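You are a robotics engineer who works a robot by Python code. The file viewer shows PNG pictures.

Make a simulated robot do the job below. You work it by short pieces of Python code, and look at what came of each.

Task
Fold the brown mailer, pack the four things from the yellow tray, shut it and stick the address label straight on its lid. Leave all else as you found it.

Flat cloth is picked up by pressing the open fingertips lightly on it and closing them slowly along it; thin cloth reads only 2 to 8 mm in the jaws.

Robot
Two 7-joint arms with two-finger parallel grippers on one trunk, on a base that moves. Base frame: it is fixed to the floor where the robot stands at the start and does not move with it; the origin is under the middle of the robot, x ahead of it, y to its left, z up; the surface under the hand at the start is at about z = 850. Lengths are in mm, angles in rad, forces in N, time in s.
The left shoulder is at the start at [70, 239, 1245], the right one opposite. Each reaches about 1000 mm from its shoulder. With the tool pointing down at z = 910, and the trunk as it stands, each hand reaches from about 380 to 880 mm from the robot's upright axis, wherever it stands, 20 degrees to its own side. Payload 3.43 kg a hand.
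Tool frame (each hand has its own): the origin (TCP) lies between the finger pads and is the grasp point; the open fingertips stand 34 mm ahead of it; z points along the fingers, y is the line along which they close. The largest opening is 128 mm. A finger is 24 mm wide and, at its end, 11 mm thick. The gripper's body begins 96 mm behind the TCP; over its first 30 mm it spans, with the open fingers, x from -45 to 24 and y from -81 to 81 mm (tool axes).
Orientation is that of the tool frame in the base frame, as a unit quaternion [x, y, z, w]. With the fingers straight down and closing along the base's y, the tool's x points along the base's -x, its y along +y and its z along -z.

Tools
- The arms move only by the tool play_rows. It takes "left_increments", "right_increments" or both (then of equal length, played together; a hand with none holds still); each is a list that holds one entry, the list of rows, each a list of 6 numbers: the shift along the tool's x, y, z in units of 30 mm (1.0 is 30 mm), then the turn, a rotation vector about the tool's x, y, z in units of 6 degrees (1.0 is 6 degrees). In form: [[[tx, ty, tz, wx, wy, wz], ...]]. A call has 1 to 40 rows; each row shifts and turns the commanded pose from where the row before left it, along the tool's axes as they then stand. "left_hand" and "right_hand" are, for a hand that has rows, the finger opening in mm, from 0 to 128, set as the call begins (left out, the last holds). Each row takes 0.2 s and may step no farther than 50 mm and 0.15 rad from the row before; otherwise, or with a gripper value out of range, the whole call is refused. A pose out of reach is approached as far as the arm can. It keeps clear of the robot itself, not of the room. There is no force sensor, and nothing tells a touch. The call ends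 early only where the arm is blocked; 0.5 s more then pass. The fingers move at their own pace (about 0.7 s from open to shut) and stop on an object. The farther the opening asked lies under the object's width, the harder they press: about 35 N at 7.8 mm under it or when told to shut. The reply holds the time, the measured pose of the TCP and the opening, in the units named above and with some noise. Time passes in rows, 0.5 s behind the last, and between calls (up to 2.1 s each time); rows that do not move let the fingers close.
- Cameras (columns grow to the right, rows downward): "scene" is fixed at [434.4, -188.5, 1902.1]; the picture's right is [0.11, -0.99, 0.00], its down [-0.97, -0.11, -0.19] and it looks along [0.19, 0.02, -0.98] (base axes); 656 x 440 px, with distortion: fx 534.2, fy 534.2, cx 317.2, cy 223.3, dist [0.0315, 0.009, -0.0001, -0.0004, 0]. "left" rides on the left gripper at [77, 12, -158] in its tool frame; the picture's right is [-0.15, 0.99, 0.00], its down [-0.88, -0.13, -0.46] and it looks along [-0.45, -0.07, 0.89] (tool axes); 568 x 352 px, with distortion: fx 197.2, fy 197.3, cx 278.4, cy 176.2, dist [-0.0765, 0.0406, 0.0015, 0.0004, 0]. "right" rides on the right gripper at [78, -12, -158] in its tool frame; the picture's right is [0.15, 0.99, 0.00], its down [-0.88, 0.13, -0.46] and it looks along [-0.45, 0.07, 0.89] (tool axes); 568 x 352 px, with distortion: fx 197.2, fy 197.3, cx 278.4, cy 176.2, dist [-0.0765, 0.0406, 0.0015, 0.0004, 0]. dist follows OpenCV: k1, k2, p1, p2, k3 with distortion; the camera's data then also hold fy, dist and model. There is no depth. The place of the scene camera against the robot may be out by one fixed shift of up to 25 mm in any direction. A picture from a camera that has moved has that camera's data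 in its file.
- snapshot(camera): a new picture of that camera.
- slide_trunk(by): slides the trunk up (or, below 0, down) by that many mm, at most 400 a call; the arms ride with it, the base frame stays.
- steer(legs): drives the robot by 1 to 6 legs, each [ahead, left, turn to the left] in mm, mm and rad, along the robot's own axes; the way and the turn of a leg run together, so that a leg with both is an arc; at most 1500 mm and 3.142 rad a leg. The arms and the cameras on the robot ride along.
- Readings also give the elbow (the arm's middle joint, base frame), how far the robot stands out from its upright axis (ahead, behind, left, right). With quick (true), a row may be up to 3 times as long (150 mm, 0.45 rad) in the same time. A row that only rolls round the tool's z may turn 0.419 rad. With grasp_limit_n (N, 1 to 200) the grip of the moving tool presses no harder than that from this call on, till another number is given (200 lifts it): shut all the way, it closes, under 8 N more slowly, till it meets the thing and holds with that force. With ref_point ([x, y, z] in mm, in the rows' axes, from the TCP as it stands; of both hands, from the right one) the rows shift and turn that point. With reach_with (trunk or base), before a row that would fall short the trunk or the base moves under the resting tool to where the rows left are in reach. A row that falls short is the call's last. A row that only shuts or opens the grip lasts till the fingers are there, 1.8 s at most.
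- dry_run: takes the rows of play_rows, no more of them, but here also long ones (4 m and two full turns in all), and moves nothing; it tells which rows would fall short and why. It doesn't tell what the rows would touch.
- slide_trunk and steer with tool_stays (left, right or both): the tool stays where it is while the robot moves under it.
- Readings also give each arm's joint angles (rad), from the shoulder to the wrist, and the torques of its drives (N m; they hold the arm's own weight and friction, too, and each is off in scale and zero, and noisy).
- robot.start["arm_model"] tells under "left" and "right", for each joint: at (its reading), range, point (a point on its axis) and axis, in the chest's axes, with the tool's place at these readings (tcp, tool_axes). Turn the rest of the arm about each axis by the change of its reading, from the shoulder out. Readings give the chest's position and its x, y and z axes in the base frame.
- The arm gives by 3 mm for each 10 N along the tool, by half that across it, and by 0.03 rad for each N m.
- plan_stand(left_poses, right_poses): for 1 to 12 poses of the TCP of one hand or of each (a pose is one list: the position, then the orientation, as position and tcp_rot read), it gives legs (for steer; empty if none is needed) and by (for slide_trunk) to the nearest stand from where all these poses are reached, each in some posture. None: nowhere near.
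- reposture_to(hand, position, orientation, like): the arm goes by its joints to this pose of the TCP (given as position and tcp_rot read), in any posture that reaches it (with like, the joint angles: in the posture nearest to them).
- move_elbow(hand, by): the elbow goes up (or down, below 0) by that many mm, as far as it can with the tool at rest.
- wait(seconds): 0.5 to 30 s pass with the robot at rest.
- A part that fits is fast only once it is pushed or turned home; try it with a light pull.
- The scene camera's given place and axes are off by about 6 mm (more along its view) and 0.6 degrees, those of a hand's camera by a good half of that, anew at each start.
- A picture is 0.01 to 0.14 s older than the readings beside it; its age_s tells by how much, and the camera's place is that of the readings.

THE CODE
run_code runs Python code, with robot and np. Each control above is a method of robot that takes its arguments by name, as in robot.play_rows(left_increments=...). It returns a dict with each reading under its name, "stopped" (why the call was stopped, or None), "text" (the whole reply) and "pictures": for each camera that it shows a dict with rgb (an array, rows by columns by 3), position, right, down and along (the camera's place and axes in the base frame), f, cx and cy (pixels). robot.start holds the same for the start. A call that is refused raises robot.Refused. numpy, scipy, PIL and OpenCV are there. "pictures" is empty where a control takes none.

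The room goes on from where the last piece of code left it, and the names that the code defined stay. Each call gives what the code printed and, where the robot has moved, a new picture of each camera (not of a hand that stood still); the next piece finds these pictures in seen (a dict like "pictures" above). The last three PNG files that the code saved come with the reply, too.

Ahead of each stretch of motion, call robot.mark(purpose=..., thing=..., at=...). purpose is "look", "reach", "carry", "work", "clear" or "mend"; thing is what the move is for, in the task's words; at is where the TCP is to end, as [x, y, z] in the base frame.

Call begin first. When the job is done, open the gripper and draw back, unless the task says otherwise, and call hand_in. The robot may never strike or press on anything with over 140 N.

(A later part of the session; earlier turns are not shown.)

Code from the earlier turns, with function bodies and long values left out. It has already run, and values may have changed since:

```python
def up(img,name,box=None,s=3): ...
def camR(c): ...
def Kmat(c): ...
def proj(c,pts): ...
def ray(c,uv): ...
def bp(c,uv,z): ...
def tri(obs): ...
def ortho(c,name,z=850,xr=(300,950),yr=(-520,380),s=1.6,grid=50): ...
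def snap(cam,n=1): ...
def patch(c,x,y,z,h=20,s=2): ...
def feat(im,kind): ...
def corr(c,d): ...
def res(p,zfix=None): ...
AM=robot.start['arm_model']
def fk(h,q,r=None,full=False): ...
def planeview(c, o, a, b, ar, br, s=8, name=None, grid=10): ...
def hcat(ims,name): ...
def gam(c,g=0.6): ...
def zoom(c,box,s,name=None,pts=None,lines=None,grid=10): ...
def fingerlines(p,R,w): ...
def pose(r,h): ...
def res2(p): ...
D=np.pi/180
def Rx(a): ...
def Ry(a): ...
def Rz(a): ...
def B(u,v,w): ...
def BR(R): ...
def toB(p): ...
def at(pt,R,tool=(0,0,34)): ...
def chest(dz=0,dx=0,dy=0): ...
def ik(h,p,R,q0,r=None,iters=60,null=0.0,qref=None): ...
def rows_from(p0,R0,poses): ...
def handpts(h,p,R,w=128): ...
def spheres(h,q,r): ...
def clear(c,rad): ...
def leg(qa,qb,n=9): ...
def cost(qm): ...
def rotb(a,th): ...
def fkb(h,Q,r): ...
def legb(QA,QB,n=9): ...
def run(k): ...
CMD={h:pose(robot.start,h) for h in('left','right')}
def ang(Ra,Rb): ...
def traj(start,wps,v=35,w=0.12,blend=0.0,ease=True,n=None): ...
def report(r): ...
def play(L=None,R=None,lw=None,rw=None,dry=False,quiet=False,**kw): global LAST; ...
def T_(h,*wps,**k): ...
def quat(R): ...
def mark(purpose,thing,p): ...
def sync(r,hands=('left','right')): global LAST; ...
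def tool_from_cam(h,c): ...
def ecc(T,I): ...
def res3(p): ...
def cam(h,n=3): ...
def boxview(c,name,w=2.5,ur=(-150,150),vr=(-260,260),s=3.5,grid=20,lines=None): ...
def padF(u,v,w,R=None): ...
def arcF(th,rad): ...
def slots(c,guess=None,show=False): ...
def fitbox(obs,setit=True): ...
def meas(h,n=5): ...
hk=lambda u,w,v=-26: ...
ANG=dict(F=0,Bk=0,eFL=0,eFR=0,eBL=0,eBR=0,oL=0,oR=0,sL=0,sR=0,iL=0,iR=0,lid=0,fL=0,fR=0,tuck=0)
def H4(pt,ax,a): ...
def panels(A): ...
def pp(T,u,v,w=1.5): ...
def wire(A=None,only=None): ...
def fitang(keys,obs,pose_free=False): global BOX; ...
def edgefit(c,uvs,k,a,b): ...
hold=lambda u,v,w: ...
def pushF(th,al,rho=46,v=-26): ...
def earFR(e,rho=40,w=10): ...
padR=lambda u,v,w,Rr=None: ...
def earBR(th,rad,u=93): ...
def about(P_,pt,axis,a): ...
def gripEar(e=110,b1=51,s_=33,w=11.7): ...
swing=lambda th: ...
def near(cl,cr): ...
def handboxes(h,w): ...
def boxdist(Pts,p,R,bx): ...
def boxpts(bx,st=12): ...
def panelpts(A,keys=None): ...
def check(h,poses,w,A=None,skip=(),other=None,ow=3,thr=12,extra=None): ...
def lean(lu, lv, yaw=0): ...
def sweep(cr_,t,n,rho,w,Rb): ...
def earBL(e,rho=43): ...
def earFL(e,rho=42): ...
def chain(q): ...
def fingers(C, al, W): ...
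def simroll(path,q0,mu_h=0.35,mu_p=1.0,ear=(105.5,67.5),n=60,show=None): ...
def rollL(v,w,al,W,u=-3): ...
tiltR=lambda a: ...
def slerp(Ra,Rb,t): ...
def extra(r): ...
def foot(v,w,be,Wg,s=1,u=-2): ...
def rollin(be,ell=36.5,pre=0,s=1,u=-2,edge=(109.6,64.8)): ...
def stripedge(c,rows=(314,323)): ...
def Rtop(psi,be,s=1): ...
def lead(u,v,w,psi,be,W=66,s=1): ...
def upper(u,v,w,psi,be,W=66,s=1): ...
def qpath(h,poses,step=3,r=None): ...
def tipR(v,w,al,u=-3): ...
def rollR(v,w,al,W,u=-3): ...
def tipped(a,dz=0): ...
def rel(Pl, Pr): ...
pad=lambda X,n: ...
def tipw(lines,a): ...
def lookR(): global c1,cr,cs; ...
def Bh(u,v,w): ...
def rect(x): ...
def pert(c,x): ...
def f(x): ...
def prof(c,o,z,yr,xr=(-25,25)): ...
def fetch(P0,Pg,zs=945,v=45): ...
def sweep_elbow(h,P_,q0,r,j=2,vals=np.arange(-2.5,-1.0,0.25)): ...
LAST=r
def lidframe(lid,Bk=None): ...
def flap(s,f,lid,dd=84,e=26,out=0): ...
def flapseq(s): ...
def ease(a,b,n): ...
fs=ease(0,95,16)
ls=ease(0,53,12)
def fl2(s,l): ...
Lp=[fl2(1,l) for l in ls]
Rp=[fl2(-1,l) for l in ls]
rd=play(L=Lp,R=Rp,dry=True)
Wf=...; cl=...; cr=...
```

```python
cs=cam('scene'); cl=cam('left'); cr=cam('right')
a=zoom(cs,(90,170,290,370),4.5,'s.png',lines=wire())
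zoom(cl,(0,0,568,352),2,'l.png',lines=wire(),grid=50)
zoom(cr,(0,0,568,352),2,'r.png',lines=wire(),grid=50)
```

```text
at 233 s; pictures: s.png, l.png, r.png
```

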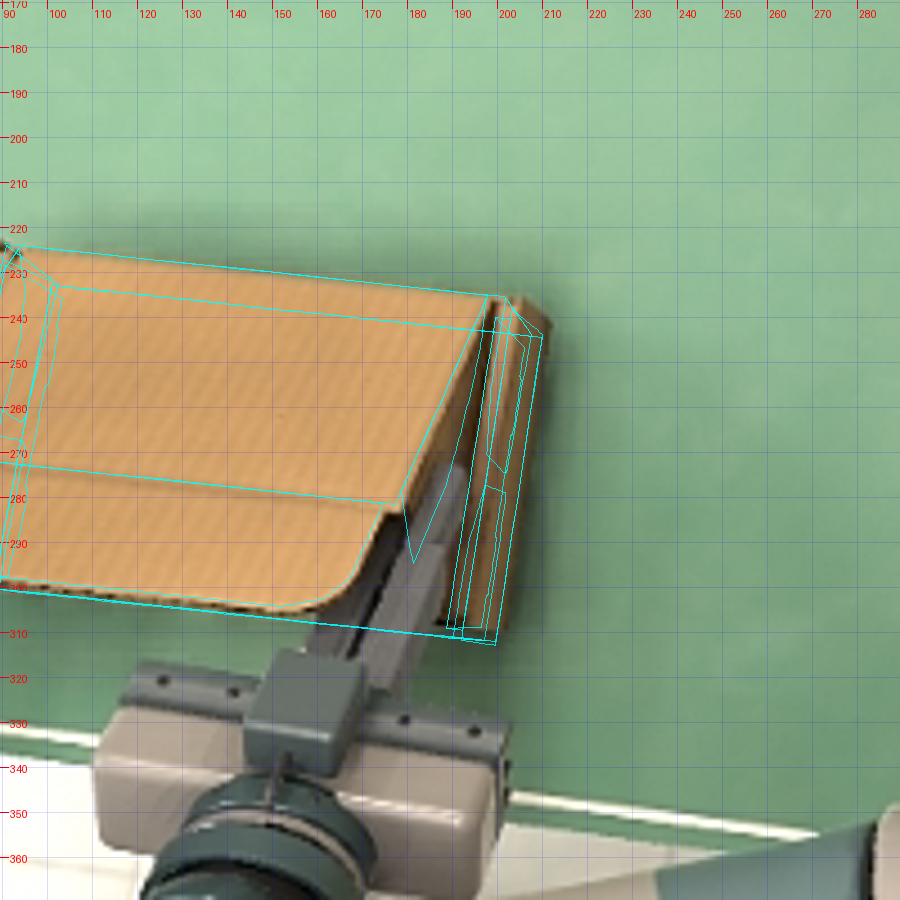

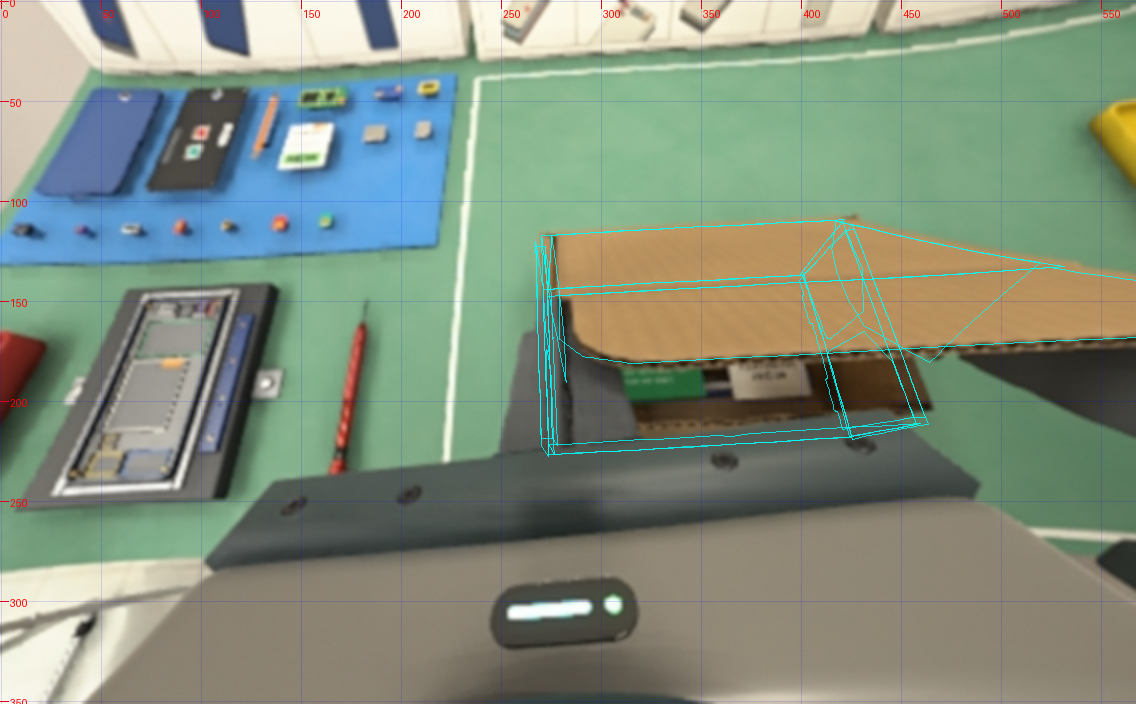

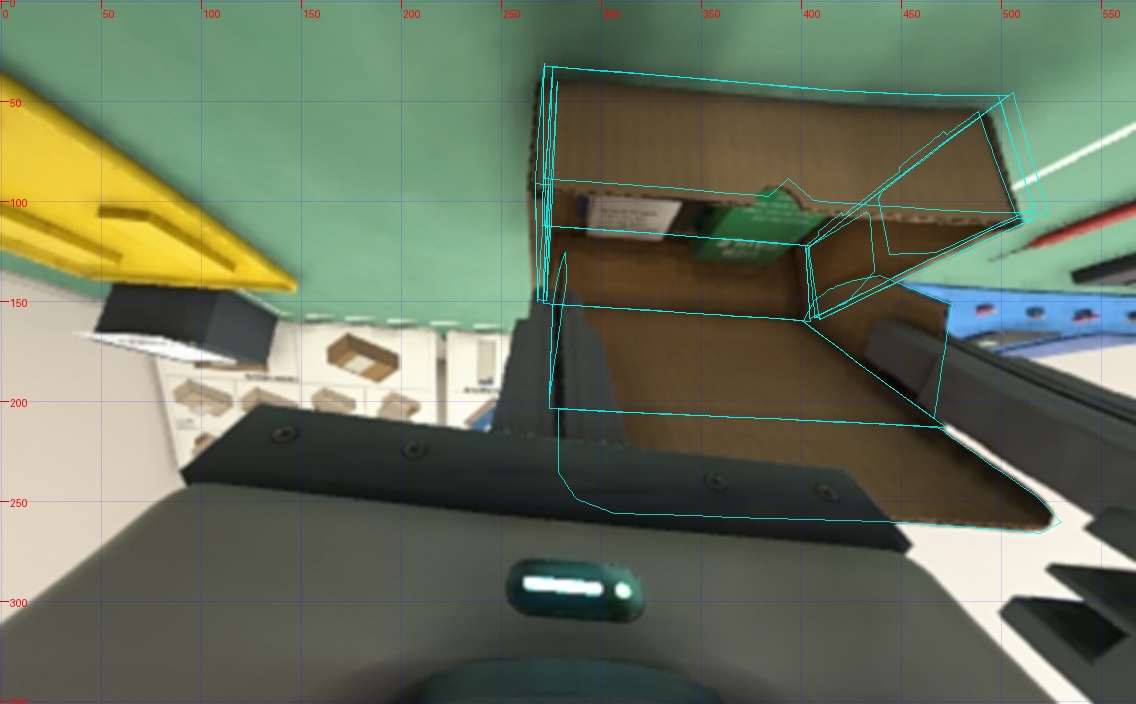

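```python
print(np.round(AM['right']['range'],2).T); print(np.round(AM['left']['range'],2).T)
H,d,n=lidframe(53)
def wd(h,s,a=40,b=36,dn=0):
    p,R=CMD[h]
    return [(p+a*d+dn*n,R),(p+a*d+dn*n+np.array([0,s*b,0]),R)]
Rr=T_('right',*wd('right',-1),v=25); Ll=T_('left',*wd('left',1),v=25)
play(L=Ll,R=Rr,dry=True)
qpath('right',Rr,1); qpath('left',Ll,1)
print(LAST['chest position'])
# lean-back pose for right
for lu in (0,10,22,30,40):
    R_=lean(lu,0,90); P_=at(B(-45,0,185),R_,(0,0,34))
    q,e,el=ik('right',P_[0],P_[1],[1.0,.3,-1.5,1.8,0,-1.5,0],LAST,null=0.3); print(lu,q.round(2),round(e,1),el.round(0),R_[:,0].round(2),R_[:,1].round(2))
```

```text
[[-1.15 -0.4  -2.57  0.03 -2.86 -2.01 -3.  ]
 [ 2.97  2.57  2.57  2.51  2.86  2.01  3.  ]]
[[-1.15 -0.4  -2.57  0.03 -2.86 -2.01 -3.  ]
 [ 2.97  2.57  2.57  2.51  2.86  2.01  3.  ]]
5 rows: right hand would fall short: row 2, 3, 4 (row 2: joint 4 at its end (1 is at the shoulder); short by 7.0 mm and 0.0 rad; the last pose is in reach with the trunk moved by 50.0 mm; with reach_with the robot looks for a place from which the rows are in reach)
0 [ 1.29  0.71 -1.96  2.47  0.2  -1.65  1.97] 0.0 [ 371. -273. 1214.]
1 [ 1.29  0.71 -1.96  2.51  0.21 -1.71  1.98] 7.7 [ 373. -271. 1216.]
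2 [ 1.3   0.74 -1.96  2.51  0.21 -1.73  1.98] 39.2 [ 367. -281. 1222.]
3 [ 1.32  0.81 -1.98  2.51  0.19 -1.67  1.96] 46.8 [ 349. -304. 1229.]
4 [ 1.32  0.83 -1.98  2.51  0.18 -1.65  1.95] 48.8 [ 343. -311. 1232.]
0 [ 1.49  0.17 -2.12  2.27 -2.65  1.74  2.37] 0.0 [ 470.  507. 1272.]
1 [ 1.5   0.15 -2.1   2.32 -2.63  1.79  2.39] 0.0 [ 471.  502. 1275.]
2 [ 1.51  0.17 -2.09  2.37 -2.62  1.82  2.4 ] 0.0 [ 471.  507. 1279.]
3 [ 1.51  0.21 -2.12  2.41 -2.65  1.81  2.4 ] 0.0 [ 468.  527. 1282.]
4 [ 1.52  0.23 -2.13  2.42 -2.66  1.81  2.4 ] 0.0 [ 468.  534. 1284.]
[-19.1, 224.8, 1322.2]
0 [ 1.7   0.48 -1.78  2.06  1.6  -1.39 -0.  ] 0.0 [ 437. -185. 1365.] [-0. -1.  0.] [-1.  0.  0.]
10 [ 1.68  0.46 -1.78  1.91  1.79 -1.42 -0.16] 0.0 [ 441. -178. 1359.] [-0. -1.  0.] [-0.98  0.    0.17]
22 [ 1.65  0.42 -1.79  1.72  1.99 -1.5  -0.33] 0.0 [ 448. -162. 1348.] [-0. -1.  0.] [-0.93  0.    0.37]
30 [ 1.63  0.39 -1.81  1.59  2.1  -1.57 -0.43] 0.0 [ 453. -147. 1338.] [-0. -1.  0.] [-0.87  0.    0.5 ]
40 [ 1.59  0.33 -1.84  1.42  2.24 -1.68 -0.54] 0.0 [ 460. -125. 1324.] [-0. -1.  0.] [-0.77  0.    0.64]
at 233 s; pictures: scene
```

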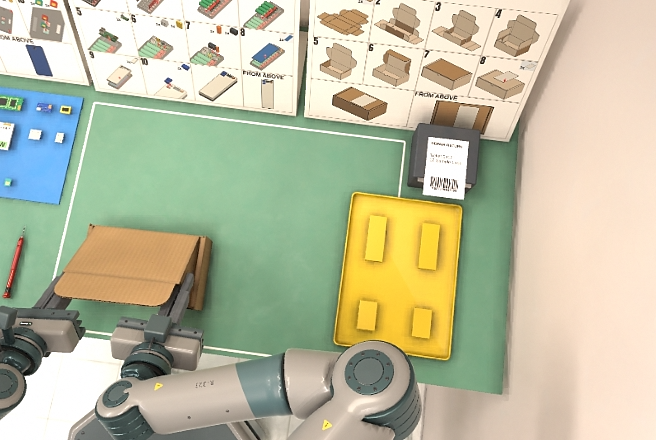

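```python
def fake(dz=0,dx=0,dy=0,r=None):
    r=dict(r or LAST); r['chest position']=list(np.array(r['chest position'])+[dx,dy,dz]); return r
for dz in (60,90,120):
    rr=fake(dz); print('dz',dz)
    qpath('right',[CMD['right']]+Rr,5,rr); qpath('left',[CMD['left']]+Ll,5,rr)
    for lu in (0,22,35):
        R_=lean(lu,0,90); P_=at(B(-45,0,185),R_,(0,0,34))
        q,e,el=ik('right',P_[0],P_[1],[1.0,.3,-1.5,1.8,0,-1.5,0],rr,null=0.3); print(' R',lu,q.round(2),round(e,1),el.round(0))
    R_=lean(0,55,180); P_=at(B(86,0,32),R_)
    q,e,el=ik('left',P_[0],P_[1],LAST['left_joint angles'],rr,null=0.3); print(' L',q.round(2),round(e,1),el.round(0),R_.round(2).tolist())
print(CMD['left'][1].round(2), ang(CMD['left'][1],R_)/D, ang(CMD['right'][1],lean(22,0,90))/D)
```

```text
dz 60
0 [ 1.19  0.7  -2.02  2.33  0.06 -1.56  2.  ] 0.0 [ 362. -267. 1239.]
5 [ 1.22  0.81 -2.05  2.47  0.03 -1.59  1.98] 0.0 [ 337. -305. 1258.]
0 [ 1.39  0.15 -2.21  2.16 -2.77  1.68  2.38] 0.0 [ 463.  503. 1288.]
5 [ 1.42  0.21 -2.23  2.32 -2.78  1.77  2.42] 0.0 [ 462.  529. 1301.]
 R 0 [ 1.56  0.48 -1.78  2.04  1.46 -1.38  0.  ] 0.0 [ 440. -184. 1370.]
 R 22 [ 1.54  0.42 -1.79  1.69  1.88 -1.47 -0.34] 0.0 [ 449. -159. 1361.]
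 R 35 [ 1.51  0.35 -1.82  1.46  2.08 -1.59 -0.52] 0.0 [ 457. -132. 1348.]
 L [ 1.43  0.19 -2.47  1.24 -2.5  -0.51  2.31] 0.0 [ 462.  527. 1300.] [[1.0, -0.0, 0.0], [-0.0, -0.57, -0.82], [0.0, 0.82, -0.57]]
dz 90
0 [ 1.14  0.68 -2.04  2.27  0.01 -1.53  2.02] 0.0 [ 358. -262. 1253.]
5 [ 1.17  0.8  -2.08  2.41 -0.03 -1.55  2.  ] 0.0 [ 333. -301. 1272.]
0 [ 1.35  0.14 -2.24  2.1  -2.82  1.65  2.39] 0.0 [ 458.  499. 1298.]
5 [ 1.38  0.2  -2.27  2.26 -2.84  1.74  2.43] 0.0 [ 458.  526. 1310.]
 R 0 [ 1.49  0.48 -1.78  2.02  1.39 -1.38 -0.  ] 0.0 [ 438. -183. 1373.]
 R 22 [ 1.48  0.41 -1.78  1.67  1.83 -1.46 -0.36] 0.0 [ 448. -157. 1368.]
 R 35 [ 1.45  0.34 -1.82  1.43  2.04 -1.57 -0.54] 0.0 [ 456. -128. 1356.]
 L [ 1.37  0.18 -2.47  1.15 -2.52 -0.53  2.31] 0.0 [ 457.  519. 1302.] [[1.0, -0.0, 0.0], [-0.0, -0.57, -0.82], [0.0, 0.82, -0.57]]
dz 120
0 [ 1.1   0.67 -2.06  2.2  -0.04 -1.49  2.04] 0.0 [ 353. -257. 1267.]
5 [ 1.12  0.78 -2.1   2.34 -0.08 -1.52  2.03] 0.0 [ 330. -296. 1287.]
0 [ 1.3   0.13 -2.28  2.03 -2.86  1.61  2.41] 0.0 [ 453.  494. 1310.]
5 [ 1.36  0.16 -2.34  2.2  -2.86  1.7   2.49] 0.1 [ 458.  511. 1333.]
 R 0 [ 1.42  0.48 -1.77  2.    1.33 -1.38 -0.01] 0.0 [ 435. -183. 1375.]
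 R 22 [ 1.42  0.41 -1.78  1.64  1.78 -1.45 -0.37] 0.0 [ 446. -154. 1374.]
 R 35 [ 1.4   0.33 -1.81  1.4   2.   -1.56 -0.56] 0.0 [ 453. -124. 1364.]
 L [ 1.3   0.15 -2.46  1.05 -2.54 -0.57  2.32] 0.0 [ 449.  509. 1303.] [[1.0, -0.0, 0.0], [-0.0, -0.57, -0.82], [0.0, 0.82, -0.57]]
[[ 0.68  0.06  0.73]
 [ 0.09 -1.    0.  ]
 [ 0.73  0.06 -0.68]] 69.69028744513739 112.33435219428478
at 233 s; pictures: none, as the robot has not moved
```

```python
Hh=np.array([66.5,64.5]); LL=130.5; LT=57.5
def chain(lam,th):
    d=np.array([-np.cos(lam*D),np.sin(lam*D)]); C=Hh+LL*d; a=(lam-th)*D; t=np.array([-np.cos(a),np.sin(a)]); nt=np.array([np.sin(a),np.cos(a)])
    return C,t,nt
def cr2(a,b): return a[0]*b[1]-a[1]*b[0]
def sim(path,lam0,mup,Tf,k=4.5,lmax0=47,verbose=False,sub=60,ks=2.0):
    # path: list of (pad corner xy, lean deg)
    lam=lam0; th=0.5; lmax=max(lmax0,90-lam0); tmax=0; ft={}; out=[]; prev=None; Ts=0
    Ts=np.clip(1.05*k*((90-lam)-0.55*(lmax-12))-25,-Tf,Tf)
    for i in range(len(path)-1):
        for s in np.linspace(0,1,sub,endpoint=False):
            P=path[i][0]*(1-s)+path[i+1][0]*s; al=(path[i][1]*(1-s)+path[i+1][1]*s)*D
            up=np.array([np.sin(al),np.cos(al)]); nb=np.array([np.cos(al),-np.sin(al)])
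            for it in range(6):
                C,t,nt=chain(lam,th); Fs=[]
                for nm,Q,mu in(('pad',P,mup),('hard',P-11*nb,0.35)):
                    e=(Q-C)@t; g=(Q-C)@nt-1.5
                    if g<0 and 0<e<LT and g>-8:
                        N=-g*ks; e0=ft.get(nm,e); T=np.clip((e-e0)*ks,-mu*N,mu*N); ft[nm]=e-T/ks; Fs.append((C+e*t,-N*nt+T*t))
                    else: ft.pop(nm,None)
                E=C+LT*t+0.75*nt; h=(E-P)@up; g=(E-P)@nb
                if h>0 and -9<g<0 and not Fs:
                    N=-g*ks; h0=ft.get('edge',h); T=np.clip((h-h0)*ks,-mup*N,mup*N); ft['edge']=h-T/ks; Fs.append((E,N*nb-T*up))
                else: ft.pop('edge',None)
                Tt=sum(cr2(p-C,F) for p,F in Fs)-k*(th-max(0,0.55*(tmax-12)))+2
                Tl=sum(cr2(p-Hh,F) for p,F in Fs)+25-1.05*k*((90-lam)-max(0,0.55*(lmax-12)))   # + closes
                # generalized: closing at fixed th
                Tl2=np.sign(Tl)*max(0,abs(Tl)-Tf)
                lam-=Tl2/(ks*190**2*D)*0.35; th+=Tt/(ks*58**2*D)*0.35
                tmax=max(tmax,th); lmax=max(lmax,90-lam)
        F=sum((F for p,F in Fs),np.zeros(2)); out.append((lam,th,(P-C)@t,(E-P)@up,F[0],F[1]))
    return np.array(out)
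def corner_path(lam0,e0=38,l1=30,t1=110,lean0=22,lean1=0,err=(0,0)):
    path=[]
    for th in np.r_[-12,-6,np.linspace(0,t1,12)]:
        f=max(th,0)/t1; lam=lam0+(l1-lam0)*f**2; al=lean0+(lean1-lean0)*max(0,(th-40)/(t1-40)); C,t,nt=chain(lam,th)
        lift=max(0,11*np.sin((lam-th-al)*D)); path.append((C+e0*t+(1.5+lift-1.5*min(1,3*f))*nt+np.array(err),al))
    return path
def edge_path(lam0,h=7,l1=32,t1=110,lean0=22,lean1=0,err=(0,0)):
    path=[]
    for th in np.r_[-1,np.linspace(0,t1,12)]:
        f=max(th,0)/t1; lam=lam0+(l1-lam0)*f**2; al=lean0+(lean1-lean0)*max(0,(th-40)/(t1-40)); C,t,nt=chain(lam,max(th,0))
        up=np.array([np.sin(al*D),np.cos(al*D)]); path.append((C+(LT-2+(12 if th<0 else 0))*t-h*up+np.array(err),al))
    return path
np.set_printoptions(suppress=True,linewidth=170)
for nm,pf in(('corner',corner_path),('edge',edge_path)):
  for Tf,lam0 in((40,60),(130,45),(250,45)):
    for mup in (0.7,1.0,1.5):
        o=sim(pf(lam0),lam0,mup,Tf,sub=30); print(nm,Tf,mup,'min lam',o[:,0].min().round(0),'end lam,th,e,h,F',o[-1].round(1),'Fmax',np.hypot(o[:,4],o[:,5]).max().round(1))
```

```text
corner 40 0.7 min lam 12.0 end lam,th,e,h,F [12.1  4.3 -7.7  7.6  0.5 -2.2] Fmax 2.3
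corner 40 1.0 min lam 12.0 end lam,th,e,h,F [12.1  4.3 -7.7  7.6  0.5 -2.2] Fmax 2.3
corner 40 1.5 min lam 12.0 end lam,th,e,h,F [12.1  4.3 -7.7  7.6  0.5 -2.2] Fmax 2.3
corner 130 0.7 min lam 13.0 end lam,th,e,h,F [12.5 16.9 -7.6 -3.4  1.3 -3. ] Fmax 5.4
corner 130 1.0 min lam 30.0 end lam,th,e,h,F [ 29.9 106.8  37.5 -18.9   6.1  -3.9] Fmax 7.2
corner 130 1.5 min lam 30.0 end lam,th,e,h,F [ 30.3 107.   38.5 -17.9   5.9  -3.8] Fmax 7.0
corner 250 0.7 min lam 31.0 end lam,th,e,h,F [ 30.9 107.1  39.6 -16.8   5.5  -4.7] Fmax 7.2
corner 250 1.0 min lam 31.0 end lam,th,e,h,F [ 30.9 107.1  39.6 -16.8   5.5  -4.7] Fmax 7.2
corner 250 1.5 min lam 31.0 end lam,th,e,h,F [ 30.9 107.1  39.7 -16.8   5.5  -4.7] Fmax 7.2
edge 40 0.7 min lam 4.0 end lam,th,e,h,F [ 3.7 10.4 -7.7 -5.9  1.2 -2.4] Fmax 3.0
edge 40 1.0 min lam 4.0 end lam,th,e,h,F [  3.9  15.2  -7.5 -10.1   1.5  -2.5] Fmax 7.6
edge 40 1.5 min lam 21.0 end lam,th,e,h,F [ 20.8 107.3  38.  -19.3   6.6  -2.6] Fmax 7.1
edge 130 0.7 min lam 28.0 end lam,th,e,h,F [ 28.1 109.3  53.9  -3.3   4.3  -2.7] Fmax 5.1
edge 130 1.0 min lam 28.0 end lam,th,e,h,F [ 28.2 109.4  54.2  -3.1   4.3  -2.7] Fmax 5.1
edge 130 1.5 min lam 28.0 end lam,th,e,h,F [ 28.3 109.4  54.3  -3.    4.3  -2.7] Fmax 5.1
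edge 250 0.7 min lam 29.0 end lam,th,e,h,F [ 28.9 109.6  55.6  -1.6   4.   -3.7] Fmax 5.4
edge 250 1.0 min lam 29.0 end lam,th,e,h,F [ 28.7 109.5  55.2  -2.    4.1  -3.7] Fmax 5.5
edge 250 1.5 min lam 29.0 end lam,th,e,h,F [ 28.5 109.4  54.8  -2.5   4.1  -3.7] Fmax 5.5
at 233 s; pictures: none, as the robot has not moved
```

```python
H,d,n=lidframe(53)
pR=CMD['right'][0]+42*d+np.array([0,-45,0])
mark('clear','lid side flaps',pR)
r=robot.slide_trunk(by=70,tool_stays='both'); LAST=r; report(r); print(r['text'][:200])
def wd(h,s):
    p,R=CMD[h]
    return [(p+np.array([0,s*1.5,0])+4*d,R),(p+36*d+np.array([0,s*2,0]),R),(p+43*d+np.array([0,s*14,0]),R),(p+43*d+np.array([0,s*45,0]),R)]
Rr=[CMD['right']]*2+T_('right',*wd('right',-1),v=22); Ll=[CMD['left']]*2+T_('left',*wd('left',1),v=22)
rr=play(L=Ll,R=Rr,dry=True)
check('right',Rr,20,skip=('fR',),thr=6); check('left',Ll,20,skip=('fL',),thr=6)
```

```text
L tcp [483.9 238.6 974.3] tipB [ -7.1  92.4 101.8] err [-1.2 -2.8  0.6] [ 0.2 -0.4 -0.3] w 1.8 q [ 1.38  0.14 -2.22  2.15 -2.79  1.69  2.39] elb [ 461.  496. 1290.] tq [28.   1.1  5.6  2.7  1.2  0.6  0. ]
R tcp [483.7  49.5 969.6] tipB [ -7.1 -96.7  97.3] err [-1.4 -1.5 -4.1] [-0.2 -0.8  0.2] w 2.0 q [ 1.17  0.69 -2.06  2.33  0.01 -1.57  2.02] elb [ 362. -263. 1244.] tq [19.3  7.9  6.4  3.9  0.3 -1.1  0.2]
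t 235.0 chest [-18.8, 225.5, 1392.7] stopped None
time_s: 235.0
left_position: [483.9, 238.6, 974.3]
left_tcp_rot: [0.915, 0.037, 0.402, 0.017]
left_width: 1.8
left_joint angles: [1.375, 0.136, -2.224, 2.149, -2.793, 1.693, 2.393]
left_joint torques:
8 rows: every row is in reach
clear<6: {}
clear<6: {}
at 235 s; pictures: scene
```

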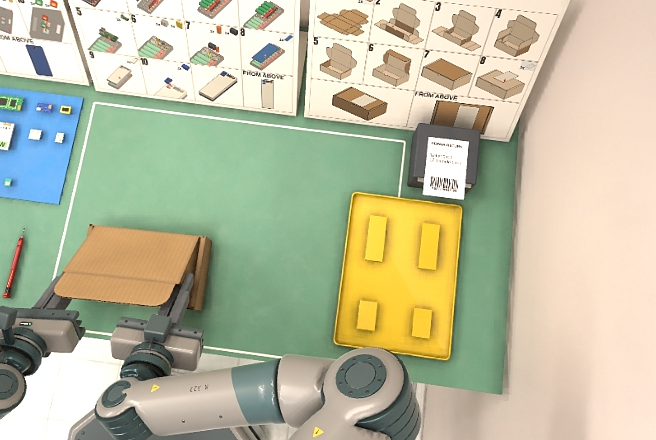

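```python
r=play(L=Ll,R=Rr,lw=20,rw=20)
cs=cam('scene'); cl=cam('left'); cr=cam('right')
a=zoom(cs,(40,190,240,350),5,'s.png',lines=wire())
zoom(cl,(230,50,568,270),3.2,'l.png',lines=wire(),grid=20)
zoom(cr,(230,30,568,290),3.2,'r.png',lines=wire(),grid=20)
```

```text
L tcp [ 450.8  285.7 1000.9] tipB [-40.4 139.4 128.2] err [-2.9 -0.7 -2.1] [ 0.1  0.1 -0.3] w 19.6 q [ 1.4   0.22 -2.26  2.34 -2.82  1.78  2.43] elb [ 463.  532. 1302.] tq [31.8  1.   6.8  2.9 -0.7  0.4 -0.2]
R tcp [ 452.2    2.4 1000.7] tipB [ -38.9 -143.8  128. ] err [-1.5 -3.6 -2.3] [-0.1 -0.1  0.2] w 19.8 q [ 1.2   0.84 -2.09  2.47 -0.03 -1.57  1.99] elb [ 326. -312. 1268.] tq [15.7  6.6  5.8  5.8 -0.7  0.  -0.1]
t 237.3 chest [-18.9, 225.6, 1392.7] stopped None
at 237 s; pictures: scene, right, left, s.png, l.png, r.png
```

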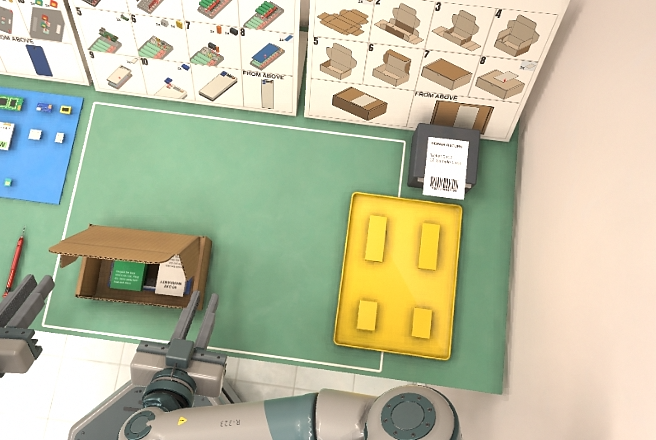

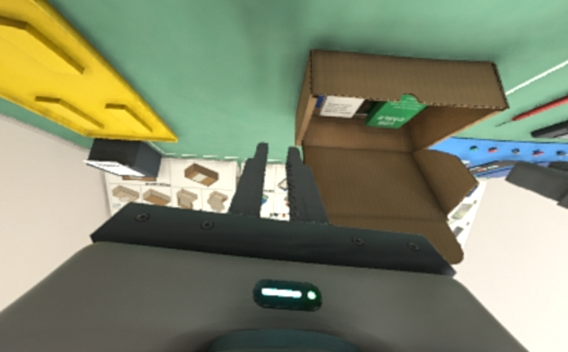

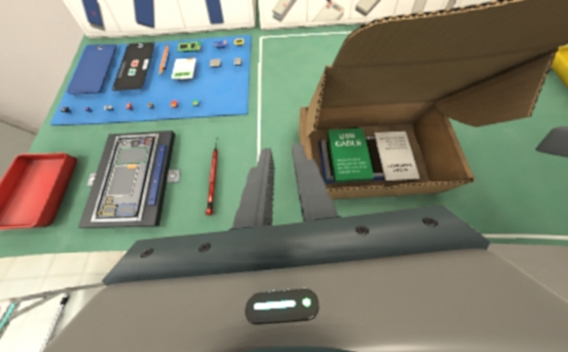

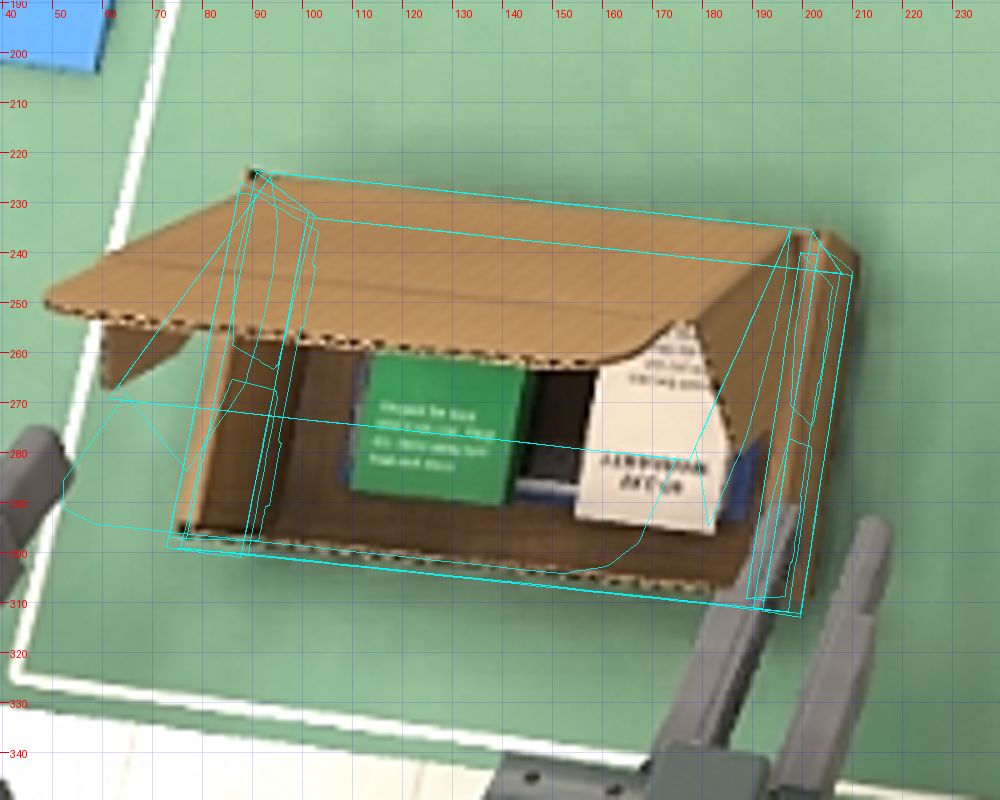

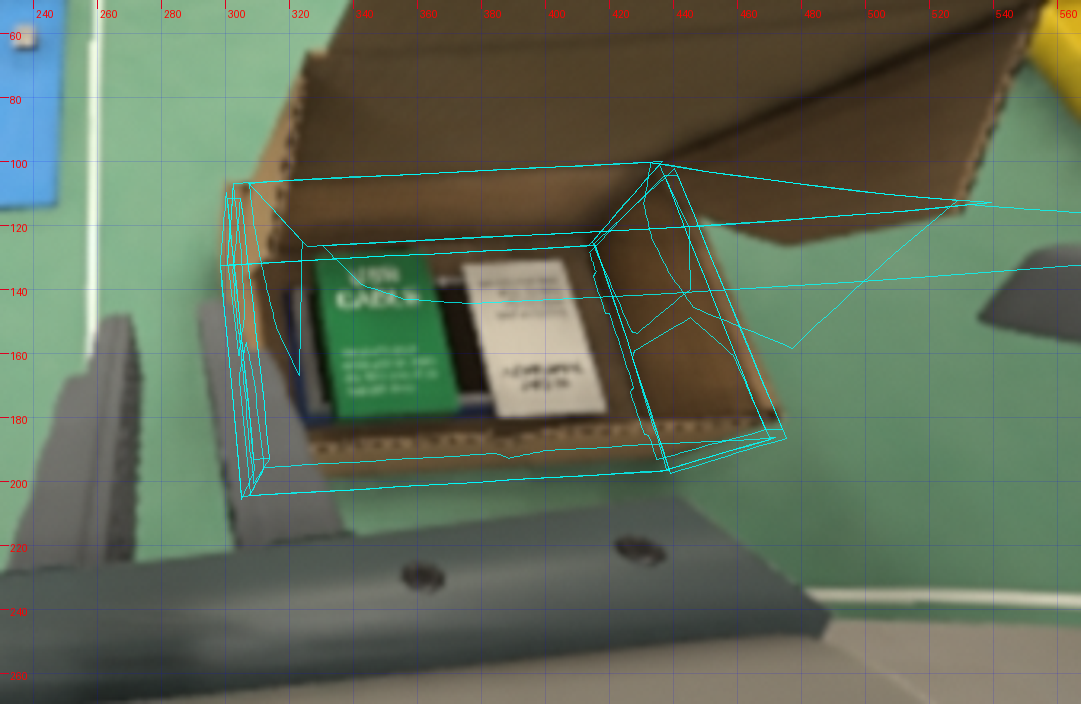

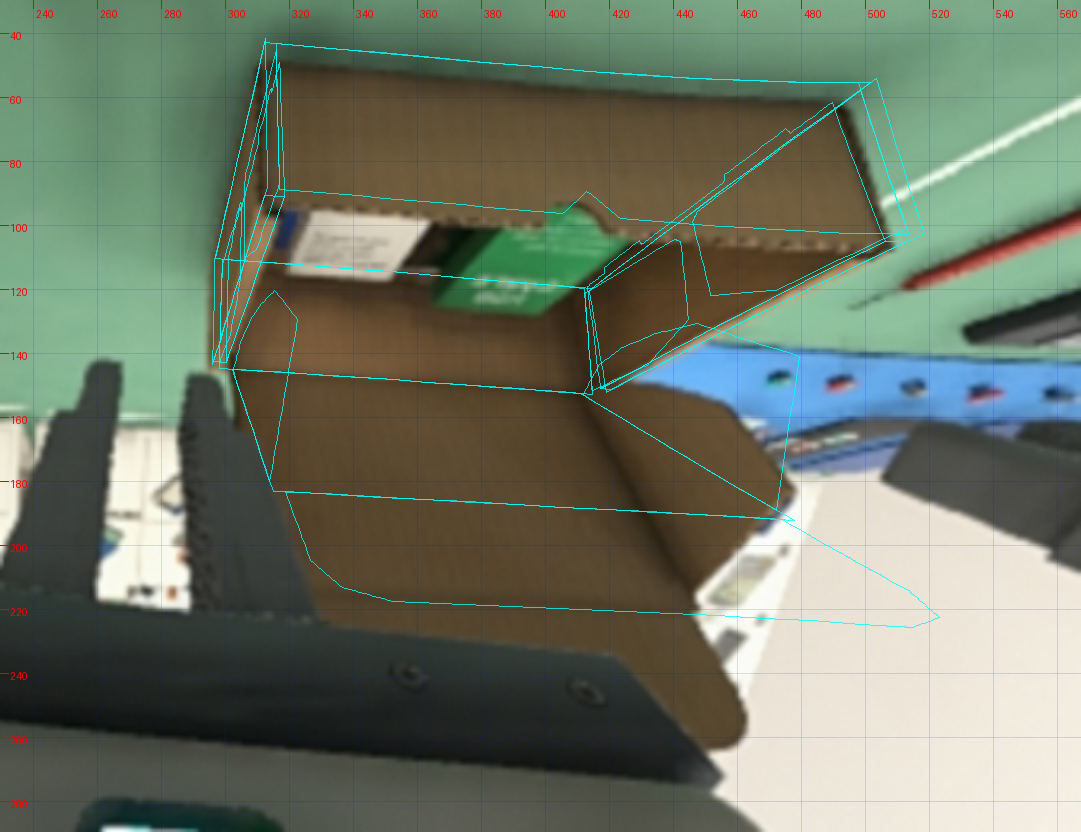

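```python
S=lambda x,y:(40+x/5-.5,190+y/5-.5); Lp=lambda x,y:(230+x/3.2-.5,50+y/3.2-.5); Rp=lambda x,y:(230+x/3.2-.5,30+y/3.2-.5)
obs=[(cr,Rp(258,62),'F',(-66.5,-104.7)),(cr,Rp(845,103),'F',(-66.5,104.7)),(cr,Rp(893,249),'F',(-130,104.7)),(cr,Rp(264,210),'F',(-130,-104.7)),
(cr,Rp(572,203),'F',(-120,0)),
(cs,S(300,543),'F',(-130,104.7),(-130,-104.7)),(cs,S(650,580),'F',(-130,104.7),(-130,-104.7)),
(cs,S(400,191),'Bk',(129.5,104.7),(129.5,-104.7)),(cs,S(700,222),'Bk',(129.5,104.7),(129.5,-104.7)),
(cl,Lp(500,432),'F',(-130,104.7),(-130,-104.7)),(cl,Lp(720,422),'F',(-130,104.7),(-130,-104.7)),
(cs,S(100,259),'lid',(260,97.5)),(cs,S(694,319),'lid',(260,-97.5)),(cr,Rp(694,598),'lid',(260,97.5)),
(cs,S(200,327),'tuck',(317.5,74),(317.5,-74)),(cs,S(560,361),'tuck',(317.5,74),(317.5,-74)),
(cs,S(104,389),'fL',(235,152)),(cr,Rp(795,489),'fL',(235,152)),(cr,Rp(728,404),'fL',(188,152)),
(cl,Lp(963,212),'fR',(235,-152)),(cl,Lp(788,246),'fR',(188,-152))]
ANG['lid']=22
fitang(['F','Bk','lid','tuck','fL','fR'],obs,True)
a=zoom(cs,(40,190,240,350),5,'s.png',lines=wire())
c2=dict(cl); c2['rgb']=gam(cl,0.6)['rgb'] if isinstance(gam(cl,0.6),dict) else gam(cl,0.6)
zoom(c2,(280,30,560,210),4,'l.png',lines=wire(only=['lid','fL','fR','sL','sR','tuck']),grid=20)
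c2=dict(cr); c2['rgb']=gam(cr,0.6)['rgb'] if isinstance(gam(cr,0.6),dict) else gam(cr,0.6)
zoom(c2,(280,90,520,270),4.5,'r.png',lines=wire(only=['lid','fL','fR','sL','sR','tuck']),grid=20)
```

```text
{'F': 89.4, 'Bk': 88.3, 'lid': 25.3, 'tuck': 1.7, 'fL': 79.6, 'fR': 79.6} {'c': array([521.529, 144.957, 849.5  ]), 'a': np.float64(0.7481414494058027)} res [ 2.5 -0.6 -2.7 -2.8 -3.2 -1.6  1.3 -1.9 -0.9 -0.1 -0.6  0.2  1.   1.6 -2.1 -0.5 -1.2 -0.2 -0.7 -1.1  2.4  3.9 -0.1  0.1  0.2  0.2  0.6 -0.1 -0.2 -0.9 -0.7  0.   0.9
 -0.4]
at 237 s; pictures: s.png, l.png, r.png
```

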